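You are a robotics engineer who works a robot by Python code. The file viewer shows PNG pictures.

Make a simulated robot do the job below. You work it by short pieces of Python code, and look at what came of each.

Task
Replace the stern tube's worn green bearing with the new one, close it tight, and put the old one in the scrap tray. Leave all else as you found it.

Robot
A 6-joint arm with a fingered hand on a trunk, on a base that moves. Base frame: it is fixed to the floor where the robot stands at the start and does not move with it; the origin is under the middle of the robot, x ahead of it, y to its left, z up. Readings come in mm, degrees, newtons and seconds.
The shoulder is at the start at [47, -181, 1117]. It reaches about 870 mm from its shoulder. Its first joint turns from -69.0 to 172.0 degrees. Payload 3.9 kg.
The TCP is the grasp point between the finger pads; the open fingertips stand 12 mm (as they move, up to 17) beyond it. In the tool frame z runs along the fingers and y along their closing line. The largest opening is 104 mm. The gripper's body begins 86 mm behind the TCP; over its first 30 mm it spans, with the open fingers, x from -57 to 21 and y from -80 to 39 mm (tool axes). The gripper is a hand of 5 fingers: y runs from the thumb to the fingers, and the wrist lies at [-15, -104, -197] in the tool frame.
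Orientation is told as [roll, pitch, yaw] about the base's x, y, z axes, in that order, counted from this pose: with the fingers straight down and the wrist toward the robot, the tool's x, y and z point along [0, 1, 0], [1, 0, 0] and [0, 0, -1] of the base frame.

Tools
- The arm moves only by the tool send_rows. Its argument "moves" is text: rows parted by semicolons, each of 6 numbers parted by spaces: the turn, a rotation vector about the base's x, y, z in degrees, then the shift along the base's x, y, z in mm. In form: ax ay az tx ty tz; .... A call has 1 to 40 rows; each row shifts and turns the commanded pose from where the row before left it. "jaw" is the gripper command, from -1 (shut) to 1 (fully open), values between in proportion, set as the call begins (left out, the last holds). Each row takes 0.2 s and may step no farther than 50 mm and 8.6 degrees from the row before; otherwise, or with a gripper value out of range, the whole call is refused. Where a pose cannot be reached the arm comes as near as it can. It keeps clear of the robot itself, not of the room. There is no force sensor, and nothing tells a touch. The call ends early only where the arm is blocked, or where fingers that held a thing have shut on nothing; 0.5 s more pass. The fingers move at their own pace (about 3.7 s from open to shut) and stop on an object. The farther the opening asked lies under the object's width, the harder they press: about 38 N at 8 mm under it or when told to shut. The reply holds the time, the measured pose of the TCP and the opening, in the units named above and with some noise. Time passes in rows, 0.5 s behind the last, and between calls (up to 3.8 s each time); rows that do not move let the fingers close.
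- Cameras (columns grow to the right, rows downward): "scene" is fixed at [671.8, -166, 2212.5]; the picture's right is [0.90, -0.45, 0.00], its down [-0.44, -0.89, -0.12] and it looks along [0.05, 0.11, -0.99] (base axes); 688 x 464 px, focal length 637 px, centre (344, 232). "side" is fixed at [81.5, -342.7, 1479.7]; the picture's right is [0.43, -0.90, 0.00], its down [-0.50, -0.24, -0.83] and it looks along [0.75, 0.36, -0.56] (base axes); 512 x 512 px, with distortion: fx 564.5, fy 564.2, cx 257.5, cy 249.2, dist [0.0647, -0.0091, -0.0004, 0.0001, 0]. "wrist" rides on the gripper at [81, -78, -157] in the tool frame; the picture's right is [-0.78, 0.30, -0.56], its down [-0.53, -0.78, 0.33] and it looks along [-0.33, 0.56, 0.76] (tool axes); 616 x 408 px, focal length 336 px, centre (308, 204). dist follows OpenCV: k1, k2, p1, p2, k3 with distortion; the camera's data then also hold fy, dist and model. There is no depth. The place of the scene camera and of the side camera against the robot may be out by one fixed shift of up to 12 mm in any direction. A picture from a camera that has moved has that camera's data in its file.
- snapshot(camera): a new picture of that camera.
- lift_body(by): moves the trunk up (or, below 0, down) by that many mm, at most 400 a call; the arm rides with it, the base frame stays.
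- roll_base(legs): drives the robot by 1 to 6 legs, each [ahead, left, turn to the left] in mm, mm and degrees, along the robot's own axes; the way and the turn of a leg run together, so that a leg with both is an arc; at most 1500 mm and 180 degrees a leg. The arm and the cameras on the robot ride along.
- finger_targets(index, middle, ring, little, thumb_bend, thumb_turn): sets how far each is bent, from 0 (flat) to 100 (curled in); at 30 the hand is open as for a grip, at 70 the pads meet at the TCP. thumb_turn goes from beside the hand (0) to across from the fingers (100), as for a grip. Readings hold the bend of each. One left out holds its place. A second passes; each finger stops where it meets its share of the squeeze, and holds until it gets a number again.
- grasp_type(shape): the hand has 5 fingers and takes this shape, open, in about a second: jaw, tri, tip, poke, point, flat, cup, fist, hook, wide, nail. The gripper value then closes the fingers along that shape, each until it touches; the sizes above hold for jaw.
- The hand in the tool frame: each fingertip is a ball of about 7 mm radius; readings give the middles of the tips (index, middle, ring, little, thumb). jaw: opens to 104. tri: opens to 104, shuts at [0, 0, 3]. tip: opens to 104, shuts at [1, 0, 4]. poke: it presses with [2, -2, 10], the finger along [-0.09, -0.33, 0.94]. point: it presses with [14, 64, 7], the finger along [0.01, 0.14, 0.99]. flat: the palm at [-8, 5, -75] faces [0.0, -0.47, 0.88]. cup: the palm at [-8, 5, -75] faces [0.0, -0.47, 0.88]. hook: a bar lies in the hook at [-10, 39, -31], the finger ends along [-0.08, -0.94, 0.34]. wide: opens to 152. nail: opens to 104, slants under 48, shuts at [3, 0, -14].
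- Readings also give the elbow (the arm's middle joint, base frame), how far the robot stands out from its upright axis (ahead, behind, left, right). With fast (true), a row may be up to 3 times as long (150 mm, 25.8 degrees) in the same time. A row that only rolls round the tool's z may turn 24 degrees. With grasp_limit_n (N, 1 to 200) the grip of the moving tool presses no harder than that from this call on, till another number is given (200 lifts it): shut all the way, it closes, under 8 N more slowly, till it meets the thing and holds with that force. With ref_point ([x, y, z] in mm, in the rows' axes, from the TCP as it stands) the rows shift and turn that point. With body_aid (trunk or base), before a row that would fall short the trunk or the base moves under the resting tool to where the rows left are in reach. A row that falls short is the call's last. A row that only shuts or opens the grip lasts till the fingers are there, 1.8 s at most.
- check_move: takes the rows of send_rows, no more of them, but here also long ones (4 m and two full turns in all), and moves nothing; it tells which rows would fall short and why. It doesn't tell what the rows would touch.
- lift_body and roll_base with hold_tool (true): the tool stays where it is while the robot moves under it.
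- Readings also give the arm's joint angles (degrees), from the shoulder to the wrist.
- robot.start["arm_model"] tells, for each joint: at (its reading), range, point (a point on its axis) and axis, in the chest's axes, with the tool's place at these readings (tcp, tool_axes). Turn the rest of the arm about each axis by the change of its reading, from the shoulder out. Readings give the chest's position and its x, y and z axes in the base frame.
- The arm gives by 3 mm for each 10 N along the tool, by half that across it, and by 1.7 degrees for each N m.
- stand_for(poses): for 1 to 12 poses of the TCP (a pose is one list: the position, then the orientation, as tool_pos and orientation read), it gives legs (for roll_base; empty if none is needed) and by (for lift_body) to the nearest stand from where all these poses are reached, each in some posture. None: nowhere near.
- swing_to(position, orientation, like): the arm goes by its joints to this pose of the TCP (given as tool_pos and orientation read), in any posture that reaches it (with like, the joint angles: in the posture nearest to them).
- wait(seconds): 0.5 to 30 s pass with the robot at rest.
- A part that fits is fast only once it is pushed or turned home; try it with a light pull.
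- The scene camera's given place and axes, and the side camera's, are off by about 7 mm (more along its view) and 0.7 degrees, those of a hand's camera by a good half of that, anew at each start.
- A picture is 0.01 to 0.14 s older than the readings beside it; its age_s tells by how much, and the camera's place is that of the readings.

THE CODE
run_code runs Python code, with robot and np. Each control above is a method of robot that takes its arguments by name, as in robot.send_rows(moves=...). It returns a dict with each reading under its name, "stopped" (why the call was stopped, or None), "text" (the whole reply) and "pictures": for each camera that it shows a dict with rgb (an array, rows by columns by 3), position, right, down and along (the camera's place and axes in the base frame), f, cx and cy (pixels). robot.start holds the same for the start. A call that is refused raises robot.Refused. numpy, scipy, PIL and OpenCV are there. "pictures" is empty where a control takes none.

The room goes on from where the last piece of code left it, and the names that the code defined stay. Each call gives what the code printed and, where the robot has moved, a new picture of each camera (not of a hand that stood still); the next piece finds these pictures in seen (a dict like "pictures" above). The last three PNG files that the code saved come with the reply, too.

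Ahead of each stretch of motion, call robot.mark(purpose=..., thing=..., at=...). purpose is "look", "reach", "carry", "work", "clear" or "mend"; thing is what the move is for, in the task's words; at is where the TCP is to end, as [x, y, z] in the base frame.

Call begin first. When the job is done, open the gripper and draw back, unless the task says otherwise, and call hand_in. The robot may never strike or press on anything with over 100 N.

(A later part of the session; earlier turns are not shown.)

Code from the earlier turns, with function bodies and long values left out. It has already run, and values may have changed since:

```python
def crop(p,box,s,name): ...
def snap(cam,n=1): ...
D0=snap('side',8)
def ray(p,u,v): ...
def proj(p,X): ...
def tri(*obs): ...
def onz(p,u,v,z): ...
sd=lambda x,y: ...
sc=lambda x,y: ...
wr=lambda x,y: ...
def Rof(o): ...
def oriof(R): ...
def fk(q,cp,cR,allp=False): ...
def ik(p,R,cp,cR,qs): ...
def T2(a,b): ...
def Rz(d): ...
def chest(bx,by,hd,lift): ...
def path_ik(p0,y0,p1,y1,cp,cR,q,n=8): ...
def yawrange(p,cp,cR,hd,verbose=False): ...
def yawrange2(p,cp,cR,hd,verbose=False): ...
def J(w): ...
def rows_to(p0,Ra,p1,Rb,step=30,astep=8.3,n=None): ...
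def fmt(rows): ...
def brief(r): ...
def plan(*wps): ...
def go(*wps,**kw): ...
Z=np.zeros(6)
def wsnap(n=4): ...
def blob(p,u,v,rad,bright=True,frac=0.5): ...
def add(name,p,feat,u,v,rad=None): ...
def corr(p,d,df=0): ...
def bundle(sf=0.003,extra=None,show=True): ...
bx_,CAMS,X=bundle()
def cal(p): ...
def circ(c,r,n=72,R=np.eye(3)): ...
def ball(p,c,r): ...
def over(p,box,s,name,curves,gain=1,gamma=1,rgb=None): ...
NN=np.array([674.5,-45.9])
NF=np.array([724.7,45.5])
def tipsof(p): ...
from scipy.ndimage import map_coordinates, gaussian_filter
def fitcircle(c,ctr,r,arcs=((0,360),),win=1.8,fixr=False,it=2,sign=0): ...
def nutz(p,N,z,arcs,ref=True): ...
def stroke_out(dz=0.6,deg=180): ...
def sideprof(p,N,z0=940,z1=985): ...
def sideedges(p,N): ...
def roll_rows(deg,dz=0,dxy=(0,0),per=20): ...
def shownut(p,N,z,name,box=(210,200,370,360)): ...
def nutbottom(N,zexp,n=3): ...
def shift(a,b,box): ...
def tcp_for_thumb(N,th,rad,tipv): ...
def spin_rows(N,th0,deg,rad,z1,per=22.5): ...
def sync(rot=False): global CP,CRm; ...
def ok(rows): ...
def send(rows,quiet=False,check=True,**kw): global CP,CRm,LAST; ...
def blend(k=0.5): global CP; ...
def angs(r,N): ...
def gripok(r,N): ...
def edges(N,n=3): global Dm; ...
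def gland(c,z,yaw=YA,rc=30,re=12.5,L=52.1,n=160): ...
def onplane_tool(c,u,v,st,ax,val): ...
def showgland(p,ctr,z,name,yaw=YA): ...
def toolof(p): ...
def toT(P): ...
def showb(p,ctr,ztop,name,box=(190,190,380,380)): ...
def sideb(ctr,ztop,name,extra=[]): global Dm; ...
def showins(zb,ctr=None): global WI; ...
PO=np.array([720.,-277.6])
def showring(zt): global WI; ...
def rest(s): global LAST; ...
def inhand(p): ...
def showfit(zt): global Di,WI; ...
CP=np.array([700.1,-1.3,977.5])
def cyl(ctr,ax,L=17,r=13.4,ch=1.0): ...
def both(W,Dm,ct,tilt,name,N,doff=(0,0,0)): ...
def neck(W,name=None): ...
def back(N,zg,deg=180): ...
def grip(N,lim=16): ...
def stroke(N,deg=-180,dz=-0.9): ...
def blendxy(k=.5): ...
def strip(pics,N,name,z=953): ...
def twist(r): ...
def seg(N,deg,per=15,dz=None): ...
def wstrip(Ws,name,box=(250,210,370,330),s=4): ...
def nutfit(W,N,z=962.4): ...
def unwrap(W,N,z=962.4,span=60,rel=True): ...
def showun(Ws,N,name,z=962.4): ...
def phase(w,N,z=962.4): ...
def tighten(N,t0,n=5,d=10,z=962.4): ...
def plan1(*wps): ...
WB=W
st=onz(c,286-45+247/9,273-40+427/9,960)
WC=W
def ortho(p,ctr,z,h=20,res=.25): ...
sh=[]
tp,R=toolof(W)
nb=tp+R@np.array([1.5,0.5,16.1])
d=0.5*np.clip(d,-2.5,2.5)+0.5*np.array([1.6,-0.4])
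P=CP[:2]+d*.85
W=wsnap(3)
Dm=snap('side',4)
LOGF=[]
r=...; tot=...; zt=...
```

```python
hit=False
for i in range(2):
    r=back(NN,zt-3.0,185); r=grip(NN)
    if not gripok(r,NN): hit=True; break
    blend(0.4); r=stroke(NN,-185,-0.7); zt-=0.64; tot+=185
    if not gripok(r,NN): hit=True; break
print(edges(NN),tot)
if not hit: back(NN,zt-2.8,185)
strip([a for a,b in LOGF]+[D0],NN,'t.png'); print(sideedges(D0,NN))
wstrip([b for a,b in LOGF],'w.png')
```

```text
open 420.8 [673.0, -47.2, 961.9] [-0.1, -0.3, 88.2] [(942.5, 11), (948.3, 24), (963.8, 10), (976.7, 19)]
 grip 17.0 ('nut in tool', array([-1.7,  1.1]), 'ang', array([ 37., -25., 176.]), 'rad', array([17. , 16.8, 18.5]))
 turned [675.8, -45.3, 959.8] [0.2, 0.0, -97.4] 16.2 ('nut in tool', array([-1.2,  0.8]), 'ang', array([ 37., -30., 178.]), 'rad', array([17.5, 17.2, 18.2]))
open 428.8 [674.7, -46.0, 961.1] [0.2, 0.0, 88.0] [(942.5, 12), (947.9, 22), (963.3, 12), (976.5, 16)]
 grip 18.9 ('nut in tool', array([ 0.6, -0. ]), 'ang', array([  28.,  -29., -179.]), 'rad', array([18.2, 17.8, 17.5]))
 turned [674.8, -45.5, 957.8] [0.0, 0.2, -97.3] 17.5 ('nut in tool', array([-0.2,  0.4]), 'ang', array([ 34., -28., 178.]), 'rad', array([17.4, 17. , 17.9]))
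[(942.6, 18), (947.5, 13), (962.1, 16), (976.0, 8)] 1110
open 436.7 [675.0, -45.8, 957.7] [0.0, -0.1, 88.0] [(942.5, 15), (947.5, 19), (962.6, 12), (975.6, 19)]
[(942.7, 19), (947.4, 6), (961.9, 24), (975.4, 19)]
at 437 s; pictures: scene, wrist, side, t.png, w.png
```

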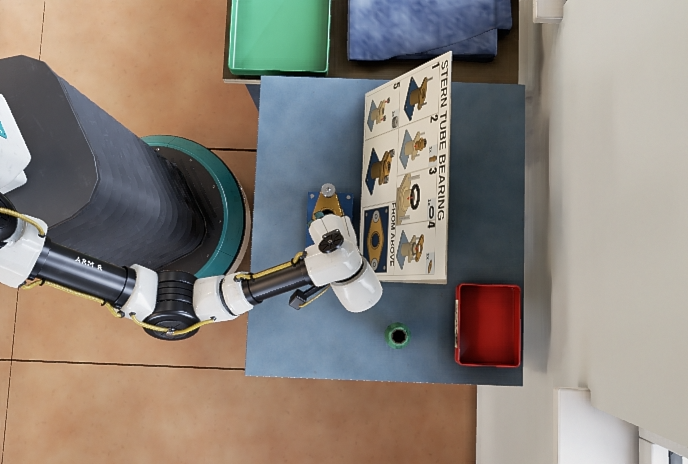

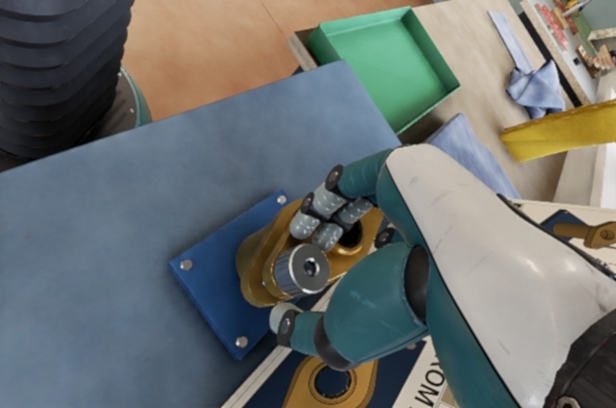

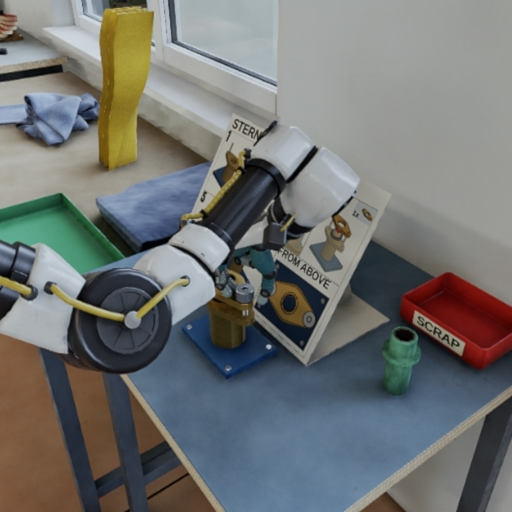

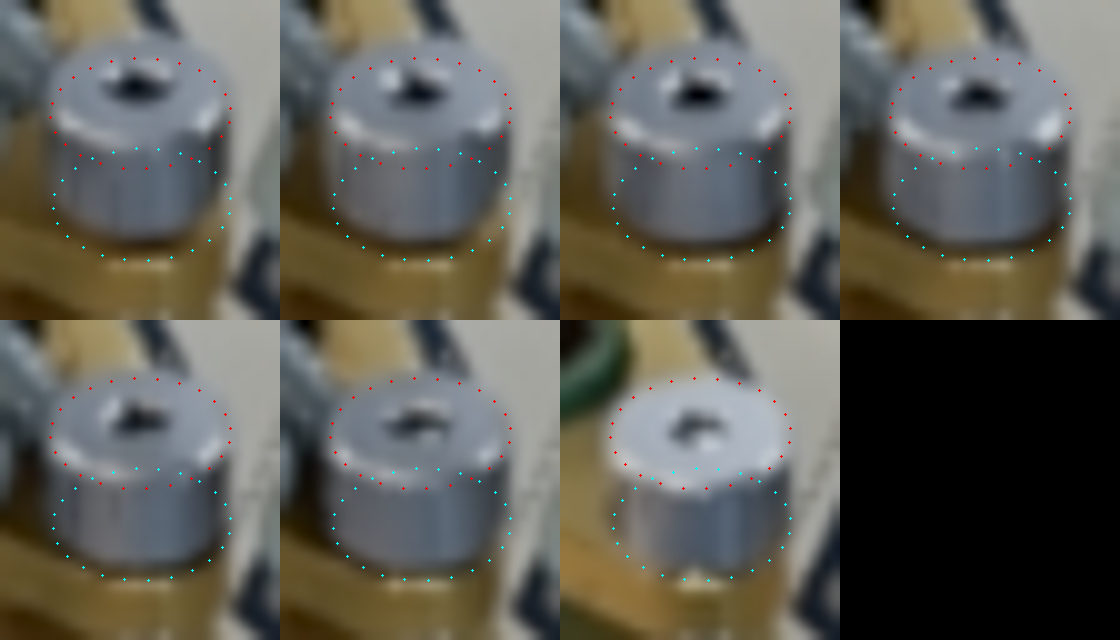

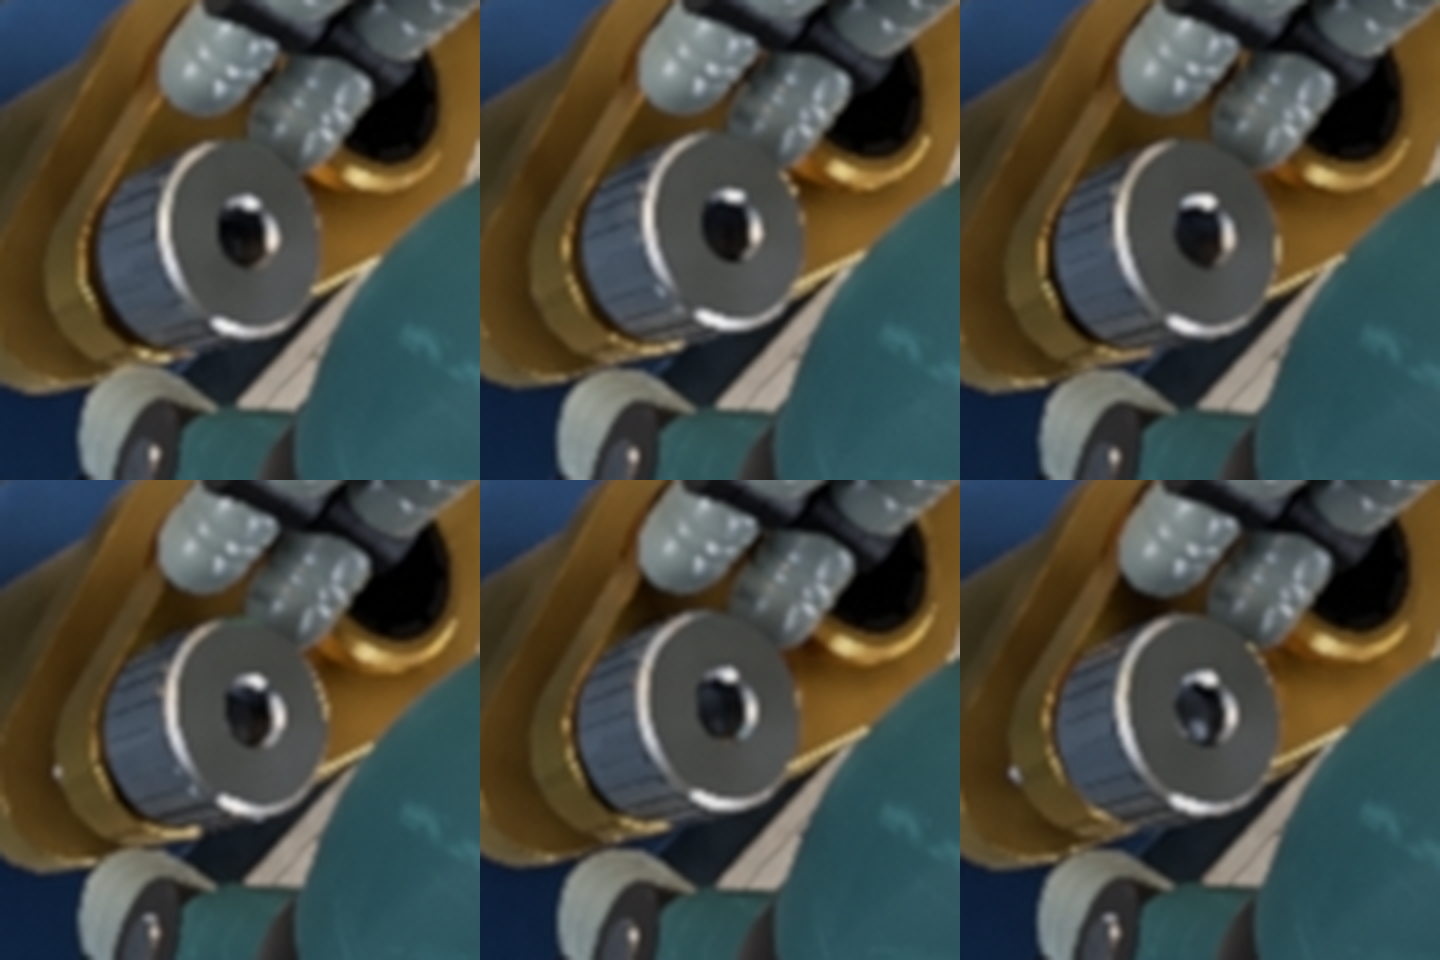

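```python
r=grip(NN); t0=twist(r); print(t0); blend(0.4)
for d in (-120,-65):
    r=seg(NN,d,18,dz=0); tot-=d
    if twist(r)-t0>5 or not gripok(r,NN): hit=True; break
if not hit:
    print(edges(NN)); zt-=.64
    back(NN,959.8,185); r=grip(NN); t0=twist(r); print(t0); blend(0.4)
    for d in (-90,-30,-20,-15):
        r=seg(NN,d,15,dz=0); tot-=d
        if twist(r)-t0>5 or not gripok(r,NN): hit=True; break
print(hit,tot,edges(NN))
W=wsnap(3); WT=[W]; wstrip(WT,'t.png'); showun(WT,NN,'u.png')
```

```text
grip 20.7 ('nut in tool', array([0.5, 1.4]), 'ang', array([  29.,  -30., -177.]), 'rad', array([17.9, 17.6, 18. ]))
1.7
  seg [673.6, -44.0, 958.7] [0.4, 0.1, -32.0] 19.4 tw 3.2 [[9.1, 17.0, 4.3], [-8.3, 16.6, 3.2], [-1.5, -16.8, 2.7]]
  seg [672.1, -45.4, 959.4] [0.0, -0.3, -97.4] 16.0 tw 5.0 [[7.8, 17.5, 3.9], [-8.0, 14.3, 2.9], [-3.0, -17.4, 4.2]]
[(942.6, 11), (947.3, 6), (963.4, 20), (973.9, 7)]
open 444.7 [674.5, -46.0, 960.1] [-0.1, -0.1, 87.5] [(942.5, 16), (947.2, 18), (962.2, 11), (968.7, 5), (975.5, 13)]
 grip 20.0 ('nut in tool', array([1.2, 1. ]), 'ang', array([  29.,  -30., -174.]), 'rad', array([17.5, 19. , 18.6]))
2.2
  seg [673.1, -46.0, 958.8] [0.1, 0.0, -2.4] 19.9 tw 1.8 [[9.6, 16.3, 4.2], [-8.2, 17.5, 4.1], [-0.4, -18.2, 2.6]]
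  seg [673.5, -45.8, 958.8] [0.3, -0.1, -32.1] 19.9 tw 1.8 [[9.6, 16.3, 4.2], [-8.2, 17.5, 4.1], [-0.4, -18.2, 2.6]]
  seg [675.1, -43.8, 960.3] [0.5, -0.1, -52.0] 19.8 tw 3.3 [[9.6, 16.3, 4.2], [-8.8, 17.4, 3.9], [-1.6, -17.4, 1.9]]
  seg [674.8, -45.7, 958.7] [0.5, -0.1, -66.7] 18.6 tw 5.4 [[9.6, 16.3, 4.2], [-8.5, 15.9, 4.1], [-2.7, -18.6, 3.2]]
False 1450 [(942.6, 19), (947.2, 10), (962.5, 21), (974.4, 5), (981.5, 8)]
66.2 [673.5 -47.2 961.6] {16: (0.2, 9.6), 18: (0.3, 10.4), 20: (0.6, 14.1), 24: (0.9, 4.4), 28: (0.6, 8.3), 30: (0.8, 11.1), 32: (0.6, 3.0), 36: (0.1, 4.9), 40: (0.5, 1.3), 48: (0.4, 0.6)}
at 450 s; pictures: scene, wrist, side, t.png, u.png
```

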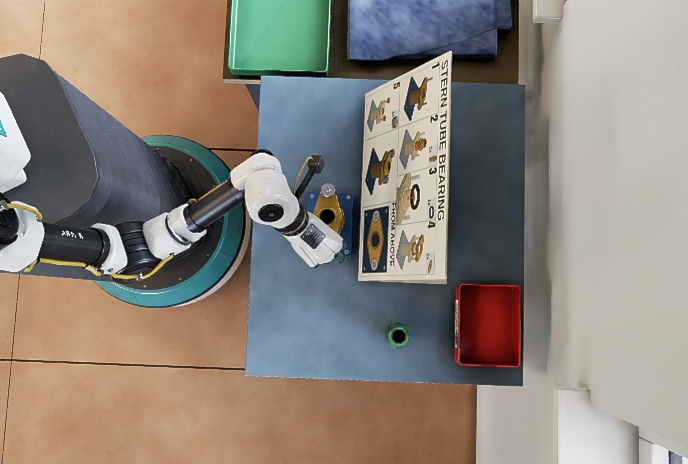

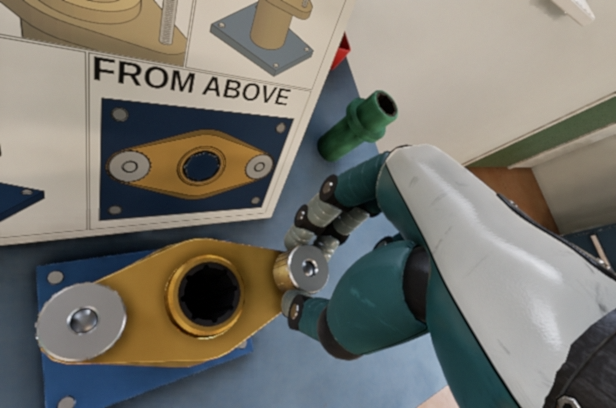

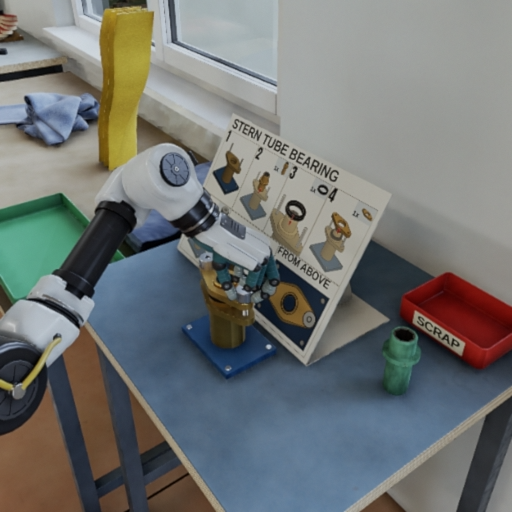

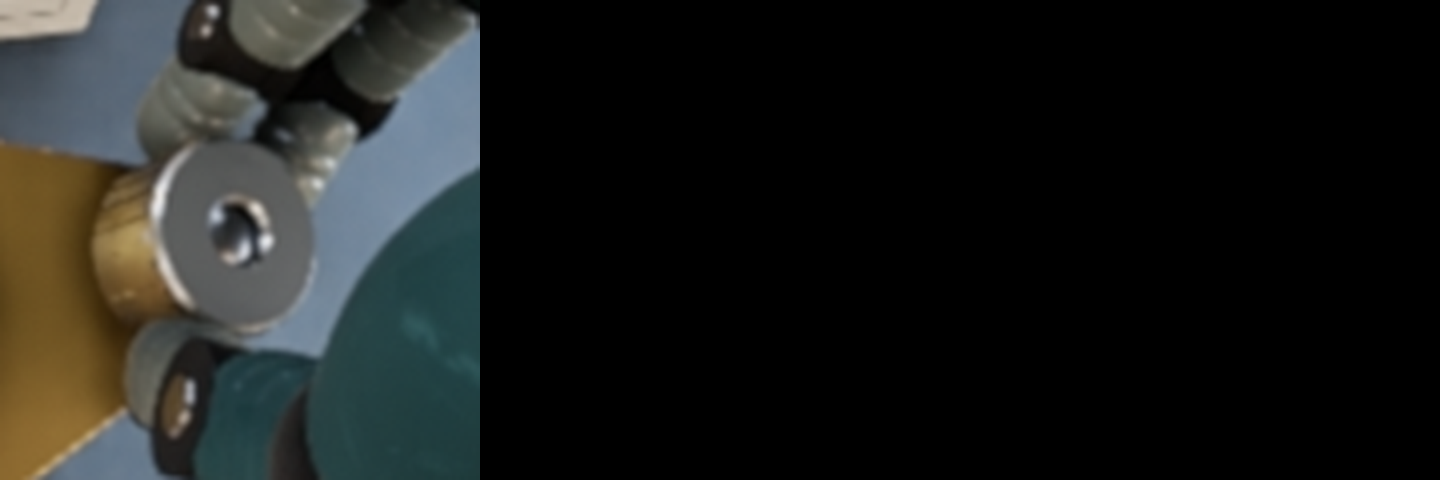

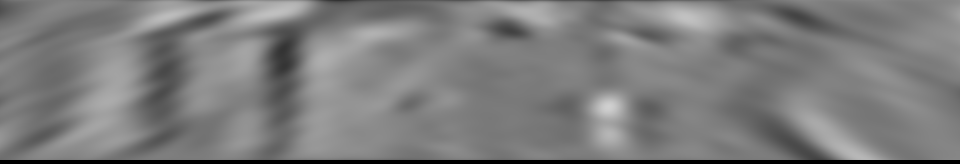

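```python
def lines(w,N,z=962.4):
    from scipy.signal import find_peaks
    a0,v,C=unwrap(w,N,z); hp=v-gaussian_filter(v,(2,30)); pr=gaussian_filter(hp[50:130].mean(0),6); A=np.arange(-60,60,.125)
    return [(round(A[i]),round(a0+A[i],1),round((a0+A[i])%15,1),round(-pr[i],1)) for i in find_peaks(-pr,height=1.5)[0] if -48<A[i]<28]
print(lines(WT[0],NN))
for k in range(2):
    r=send([np.array([0,0,-2,0,0,0]),np.array([0,0,-4.5,0,0,0]),np.array([0,0,-4.5,0,0,0])],jaw=J(6),grasp_limit_n=24)
    WT.append(wsnap(3)); print(twist(r),[r['fingertips'][k] for k in (0,1,4)],lines(WT[-1],NN))
    if twist(r)>16 or not gripok(r,NN): break
wstrip(WT,'t.png'); showun(WT,NN,'u.png')
```

```text
[(-40, 26.6, 11.6, 7.6), (-25, 41.3, 11.3, 8.8), (11, 76.8, 1.8, 1.8)]
t 451.3 pos [674.6, -45.6, 958.7] ori [0.0, 0.3, -77.6] w 16.8 stop None | cmd [674.5 -45.9 959.6] [  0.   0. -78.]
6.4 [[10.2, 15.5, 2.5], [-8.5, 15.9, 4.1], [-2.9, -17.5, 2.5]] [(-35, 20.1, 5.1, 7.3), (-20, 34.6, 4.6, 5.6), (-4, 51.2, 6.2, 2.3), (21, 76.1, 1.1, 1.6)]
t 452.3 pos [674.4, -44.8, 958.1] ori [0.0, 0.2, -88.5] w 16.7 stop None | cmd [674.5 -45.9 959.6] [  0.   0. -89.]
5.6 [[9.3, 15.7, 4.6], [-8.6, 15.1, 2.5], [-2.9, -17.5, 2.5]] [(-48, -3.1, 11.9, 4.0), (-33, 11.0, 11.0, 2.7), (-17, 27.0, 12.0, 3.9), (9, 53.0, 8.0, 1.6), (24, 68.8, 8.8, 6.1)]
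66.2 [673.5 -47.2 961.6] {16: (0.2, 9.6), 18: (0.3, 10.4), 20: (0.6, 14.1), 24: (0.9, 4.4), 28: (0.6, 8.3), 30: (0.8, 11.1), 32: (0.6, 3.0), 36: (0.1, 4.9), 40: (0.5, 1.3), 48: (0.4, 0.6)}
55.1 [673.1 -46.8 961.6] {16: (0.4, 20.8), 18: (0.5, 3.6), 20: (0.5, 7.1), 24: (0.9, 12.2), 28: (0.5, 3.7), 30: (0.1, 6.6), 32: (0.1, 2.0), 36: (0.1, 7.1), 40: (0.3, 2.1), 48: (0.5, 2.3)}
44.4 [672.4 -45.4 961.6] {16: (0.5, 13.2), 18: (0.4, 16.3), 20: (0.1, 16.5), 24: (1.0, 3.3), 28: (0.6, 9.5), 30: (0.4, 0.5), 32: (0.2, 3.2), 36: (0.0, 8.2), 40: (0.5, 3.3), 48: (0.3, 3.0)}
at 452 s; pictures: scene, wrist, side, t.png, u.png
```

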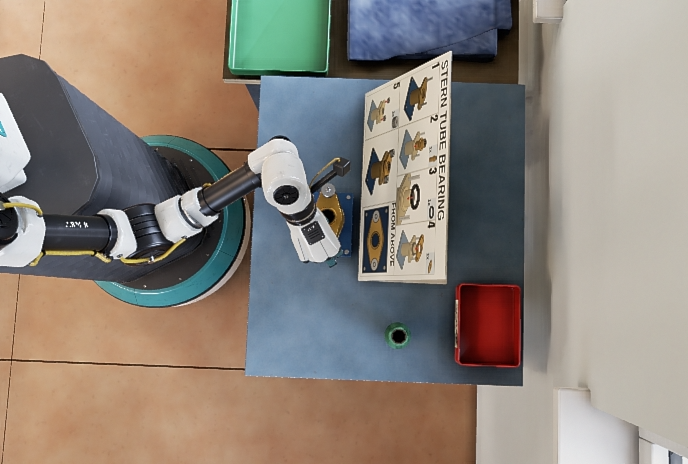

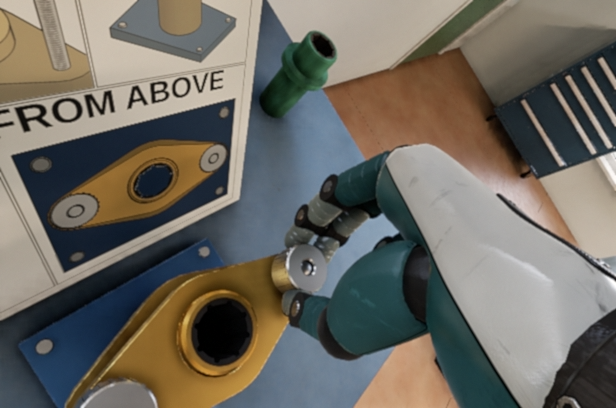

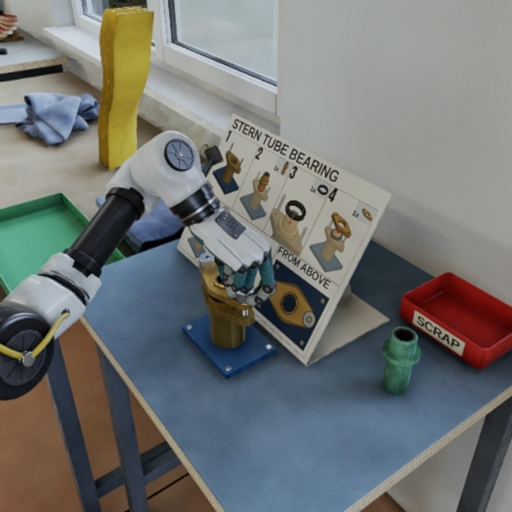

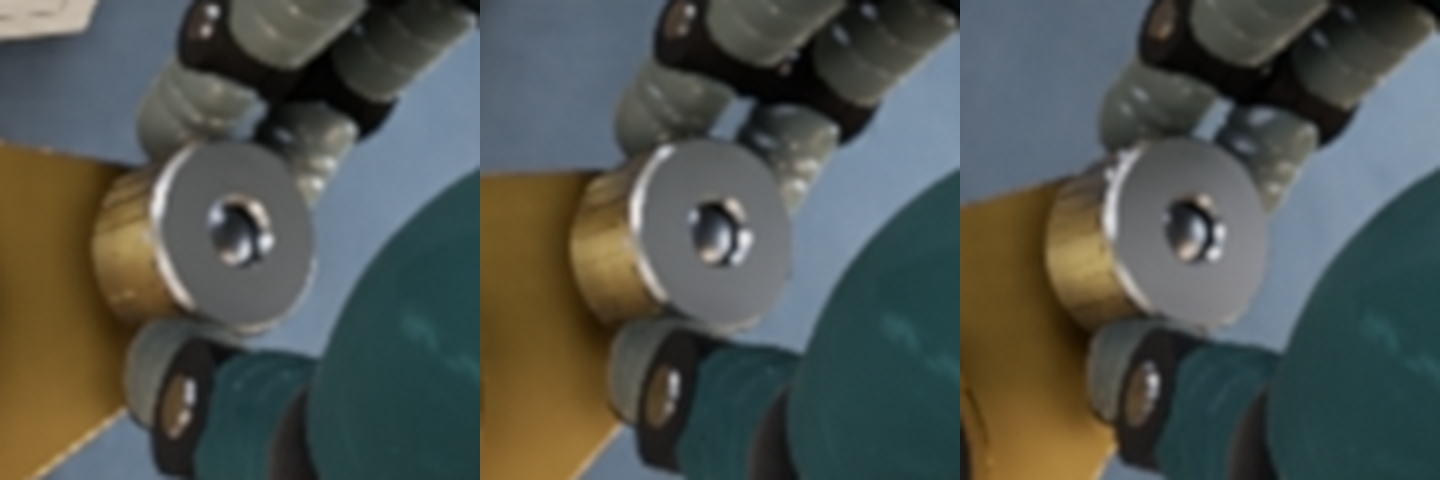

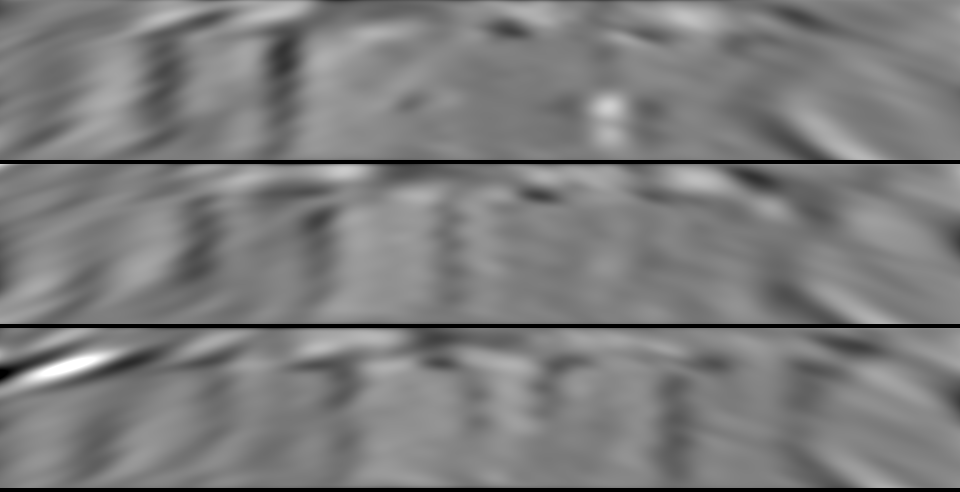

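```python
back(NN,959.5,65); Wo=LOGF[-1][1]; print(lines(Wo,NN))
r=grip(NN,24); t0=twist(r); blendxy(.4)
WT=[wsnap(3)]; print(t0,lines(WT[0],NN))
def lph(w,N):
    L=[l for l in lines(w,N) if -45<l[0]<-12]
    if not L: return None
    s=sum(l[3]*np.exp(2j*np.pi*l[2]/15) for l in L); return np.angle(s)*15/2/np.pi%15
ph=lph(WT[0],NN)
for k in range(4):
    r=send([np.array([0,0,-2,*((NN-CP[:2])*.5),0]),np.array([0,0,-4.5,0,0,0]),np.array([0,0,-4.5,0,0,0])],jaw=J(5),grasp_limit_n=(24 if k==0 else 30),quiet=True)
    WT.append(wsnap(3)); p=lph(WT[-1],NN); dp=None if (p is None or ph is None) else (ph-p+2.5)%15-2.5; ph=p
    print(r['orientation'],r['grip_width'],twist(r),[r['fingertips'][k] for k in (0,1,4)],'turned',dp,lines(WT[-1],NN))
    if twist(r)>16 or not gripok(r,NN) or dp is None or (k>=1 and dp<1.8): break
wstrip(WT,'t.png'); showun(WT,NN,'u.png')
```

```text
open 455.4 [675.9, -46.5, 959.8] [-0.2, 0.3, -24.2] [(942.8, 20), (947.6, 6), (962.2, 20), (975.6, 19)]
[(-34, 74.4, 14.4, 10.6), (-19, 89.8, 14.8, 6.7), (21, 130.1, 10.1, 4.5)]
 grip 19.9 ('nut in tool', array([0.7, 0.3]), 'ang', array([  25.,  -32., -177.]), 'rad', array([18.3, 17.9, 17.7]))
-0.3 [(-34, 74.5, 14.5, 11.3), (-19, 89.8, 14.8, 6.3), (21, 130.0, 10.0, 2.0)]
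[0.1, 0.3, -35.0] 19.5 5.9 [[8.9, 15.4, 3.5], [-8.6, 16.0, 2.7], [-3.2, -16.7, 2.0]] turned 0.22744021024853112 [(-39, 59.1, 14.1, 9.6), (-23, 74.7, 14.7, 8.4), (-8, 90.2, 0.2, 5.9), (18, 115.3, 10.3, 2.0)]
[-0.1, 0.2, -46.0] 17.9 9.1 [[8.1, 14.9, 3.3], [-9.8, 16.2, 3.2], [-6.0, -16.5, 1.8]] turned 0.20890838209449392 [(-42, 44.0, 14.0, 8.7), (-27, 59.4, 14.4, 6.5), (-12, 74.9, 14.9, 4.2)]
108.8 [674.9 -46.4 961.6] {16: (0.5, 14.2), 18: (0.5, 4.2), 20: (0.3, 10.6), 24: (0.8, 6.7), 28: (1.1, 4.9), 30: (0.5, 10.8), 32: (0.2, 2.4), 36: (0.3, 5.0), 40: (0.0, 5.7), 48: (0.5, 4.1)}
97.7 [675.  -47.7 961.6] {16: (0.3, 14.6), 18: (0.6, 4.2), 20: (0.6, 12.0), 24: (1.6, 6.5), 28: (0.7, 5.0), 30: (0.2, 9.6), 32: (0.0, 5.5), 36: (0.3, 7.7), 40: (0.4, 6.5), 48: (0.6, 4.1)}
86.5 [674.3 -46.1 961.6] {16: (0.1, 22.1), 18: (0.4, 8.5), 20: (0.5, 15.2), 24: (1.2, 6.0), 28: (0.7, 2.9), 30: (0.4, 6.5), 32: (0.4, 10.6), 36: (0.2, 1.0), 40: (0.1, 8.6), 48: (0.4, 3.7)}
at 459 s; pictures: scene, wrist, side, t.png, u.png
```

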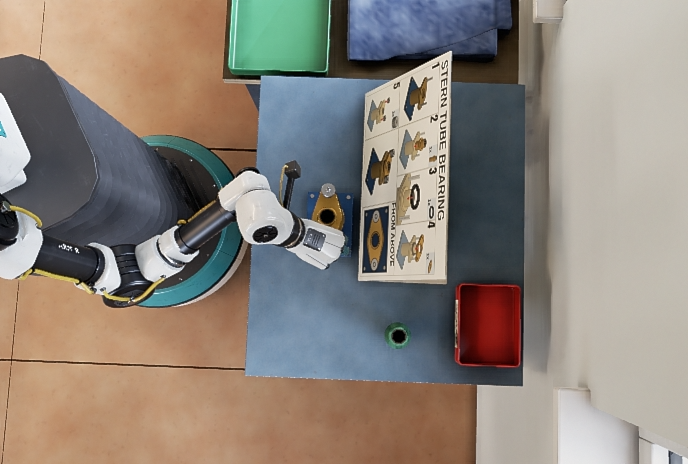

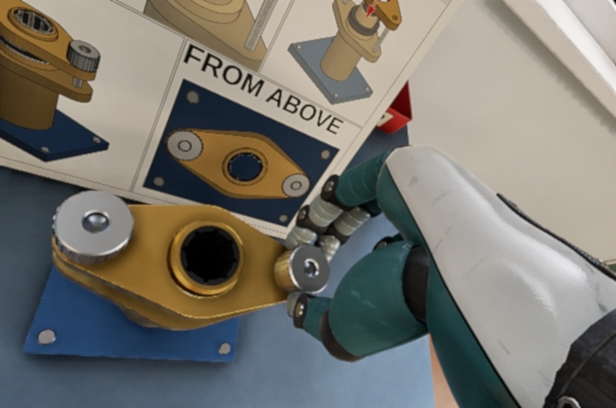

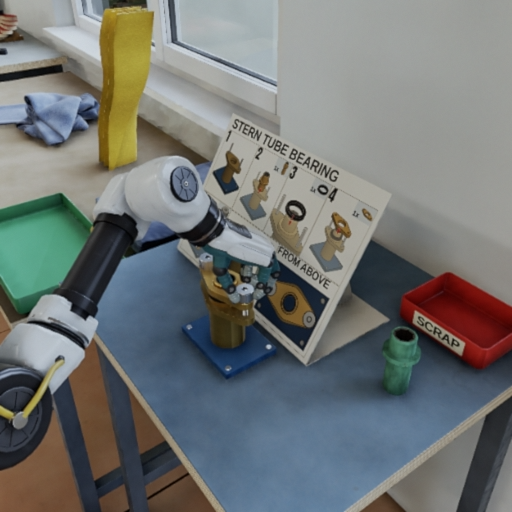

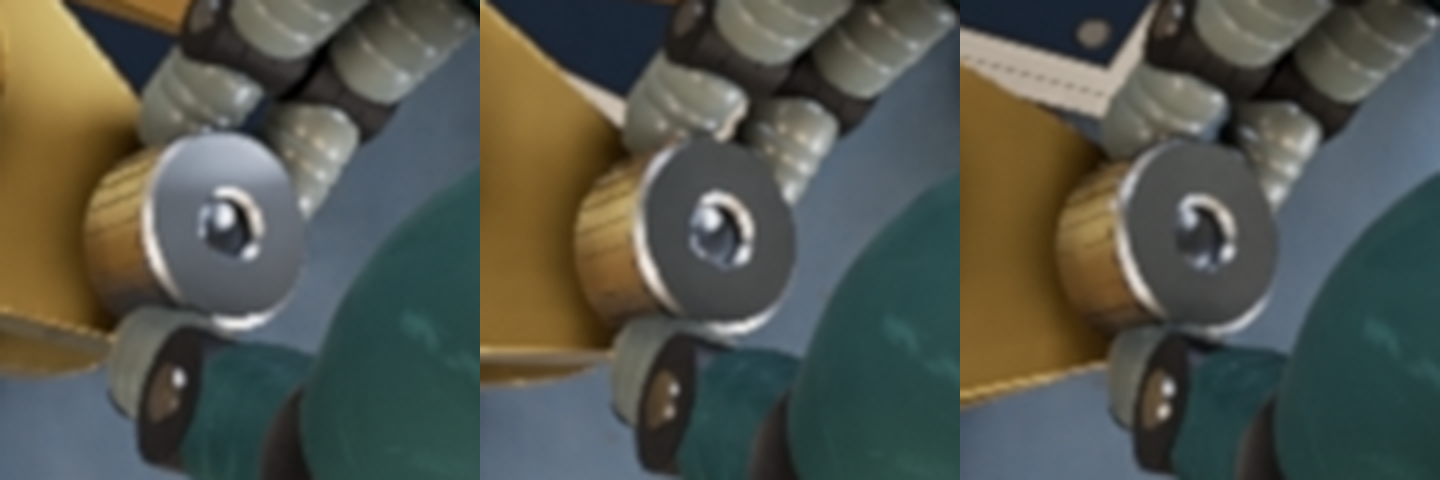

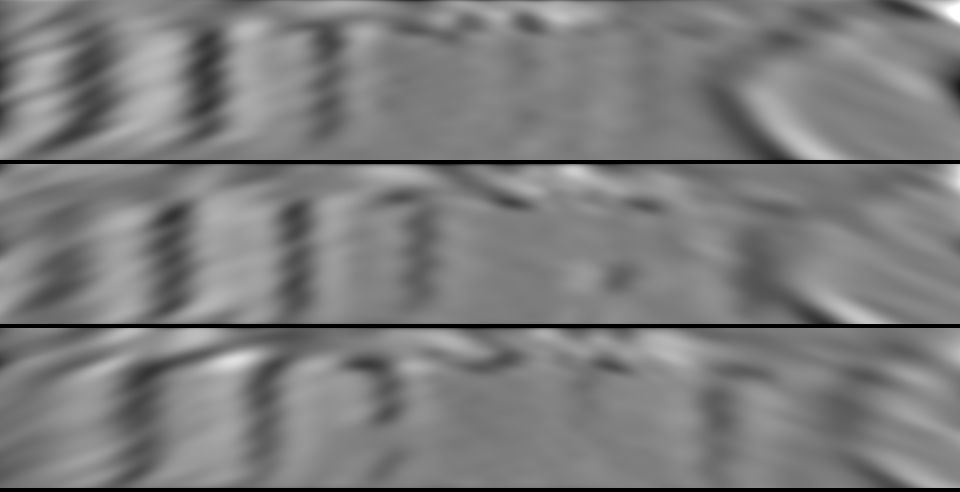

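```python
r=send([np.array([0,0,-2,0,0,0]),np.array([0,0,-5,0,0,0]),np.array([0,0,-4.5,0,0,0])],jaw=J(4),grasp_limit_n=30)
WT.append(wsnap(3)); p=lph(WT[-1],NN); dp=(ph-p+2.5)%15-2.5; ph=p
print(r['orientation'],r['grip_width'],twist(r),[r['fingertips'][k] for k in (0,1,4)],'turned',dp,lines(WT[-1],NN))
wstrip(WT[-3:],'t.png'); showun(WT[-3:],NN,'u.png')
```

```text
t 459.8 pos [673.3, -45.7, 956.8] ori [0.0, 0.1, -57.5] w 16.9 stop None | cmd [674.4 -46.  959.5] [  0.    0.  -57.5]
[0.0, 0.1, -57.5] 16.9 11.8 [[10.3, 15.8, 2.2], [-10.0, 14.4, 2.6], [-6.3, -15.9, 2.0]] turned 0.9243395713861737 [(-48, 28.3, 13.3, 5.8), (-33, 43.1, 13.1, 8.8), (-18, 58.5, 13.5, 5.1), (-2, 74.5, 14.5, 2.6), (23, 99.3, 9.3, 3.9)]
97.7 [675.  -47.7 961.6] {16: (0.3, 14.6), 18: (0.6, 4.2), 20: (0.6, 12.0), 24: (1.6, 6.5), 28: (0.7, 5.0), 30: (0.2, 9.6), 32: (0.0, 5.5), 36: (0.3, 7.7), 40: (0.4, 6.5), 48: (0.6, 4.1)}
86.5 [674.3 -46.1 961.6] {16: (0.1, 22.1), 18: (0.4, 8.5), 20: (0.5, 15.2), 24: (1.2, 6.0), 28: (0.7, 2.9), 30: (0.4, 6.5), 32: (0.4, 10.6), 36: (0.2, 1.0), 40: (0.1, 8.6), 48: (0.4, 3.7)}
76.0 [674.5 -46.3 961.6] {16: (0.3, 1.6), 18: (0.7, 9.3), 20: (0.8, 14.7), 24: (1.1, 5.4), 28: (0.7, 0.9), 30: (0.1, 4.4), 32: (0.3, 5.0), 36: (0.5, 3.2), 40: (0.2, 0.7), 48: (0.5, 2.8)}
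at 460 s; pictures: scene, wrist, side, t.png, u.png
```

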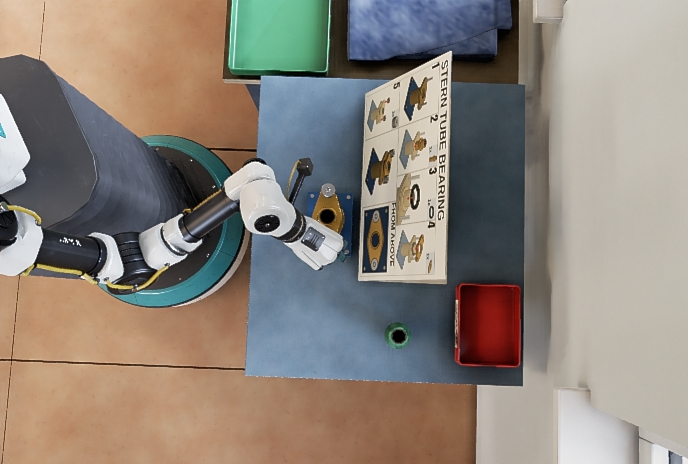

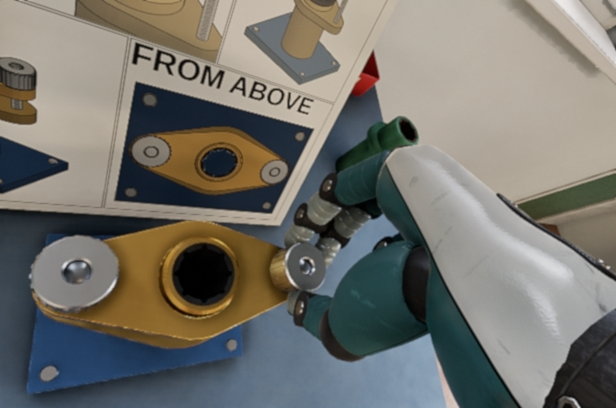

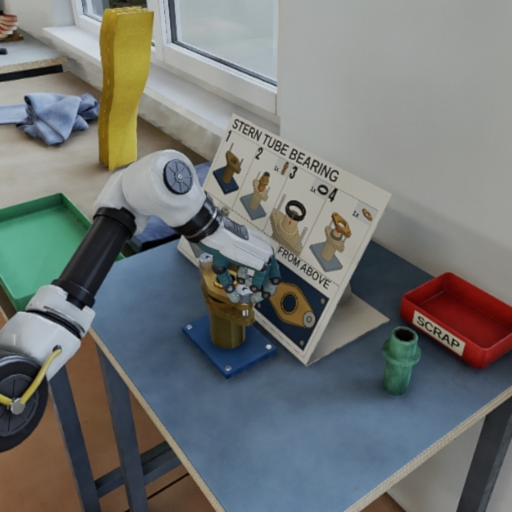

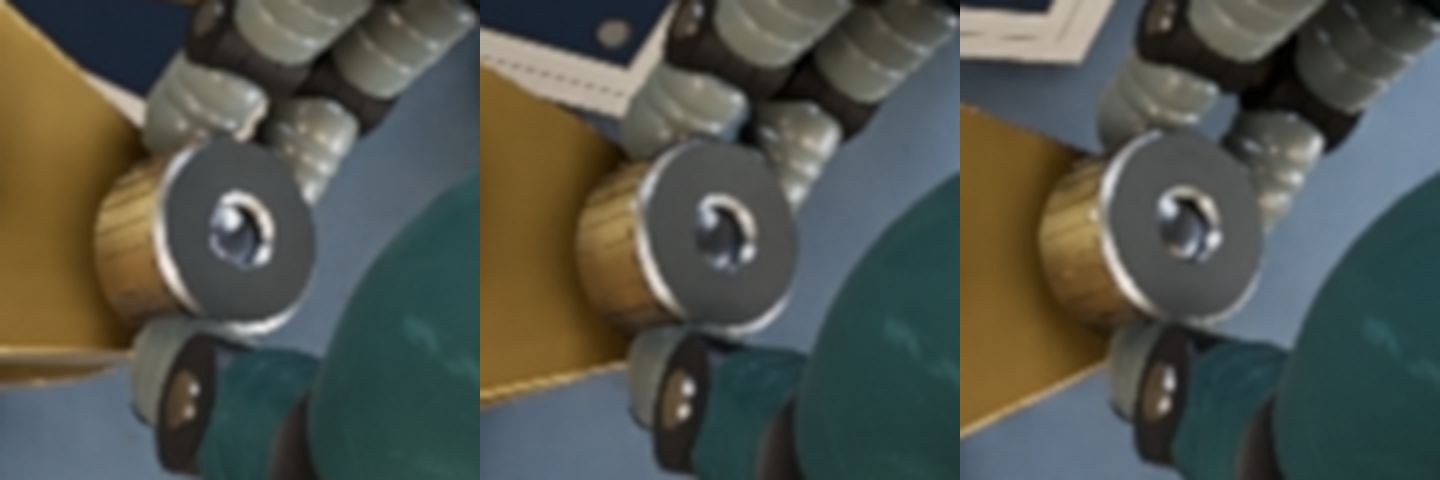

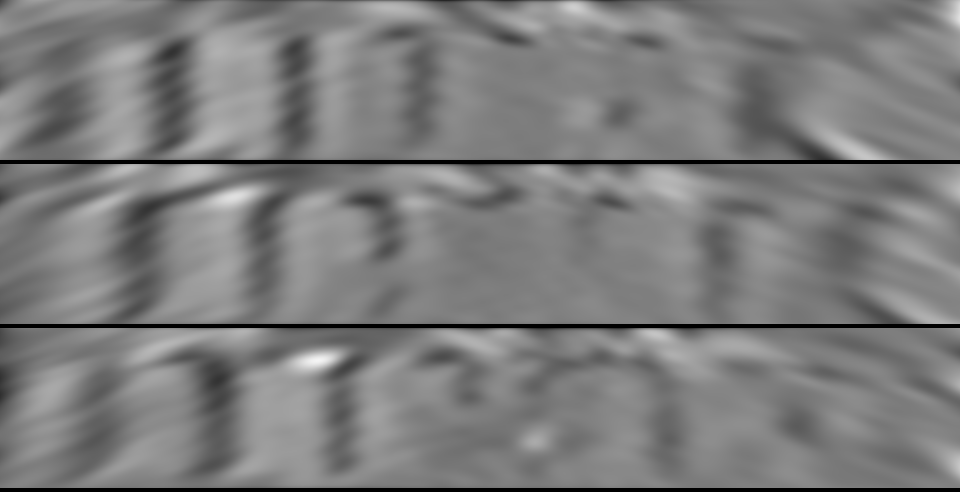

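```python
robot.mark(purpose='clear',thing='near gland nut',at=[674,-47,986])
send([Z]+plan(([674.4,-46,968],None,9),([674,-47,986],None,18)),jaw=J(56),grasp_limit_n=8)
W=wsnap(4); WN=W; print(lines(W,NN), edges(NN), edges(NF))
S=snap('scene',4); Dd=snap('side',4)
Sc=dict(CAMS['S']); Sc['rgb']=S['rgb']; Dc=dict(CAMS['D']); Dc['rgb']=Dd['rgb']
crop(S,(370,260,540,400),7,'s.png'); crop(Dd,(360,255,512,407),7,'d.png')
print(robot.stand_for(poses=[[*PO,916,0,0,-50],[*PO,1000,0,0,-50],[885,-337,1000,0,0,-40],[885,-337,918,0,0,-40]])['text'])
```

```text
t 462.0 pos [675.0, -46.7, 985.9] ori [0.1, 0.2, -57.8] w 56.0 stop None | cmd [674. -47. 986.] [  0.    0.  -57.5]
[(-47, 28.1, 13.1, 7.4), (-32, 42.7, 12.7, 7.8), (-16, 58.3, 13.3, 4.4), (-1, 73.6, 13.6, 4.2), (8, 83.2, 8.2, 2.5), (24, 99.1, 9.1, 1.9)] [(942.8, 20), (947.5, 6), (962.3, 20), (975.5, 19)] [(945.5, 5), (962.0, 9), (974.3, 4)]
legs: [[75.0, -225.0, 0.0]]
by: -200.0
at 462 s; pictures: scene, wrist, side, s.png, d.png
```

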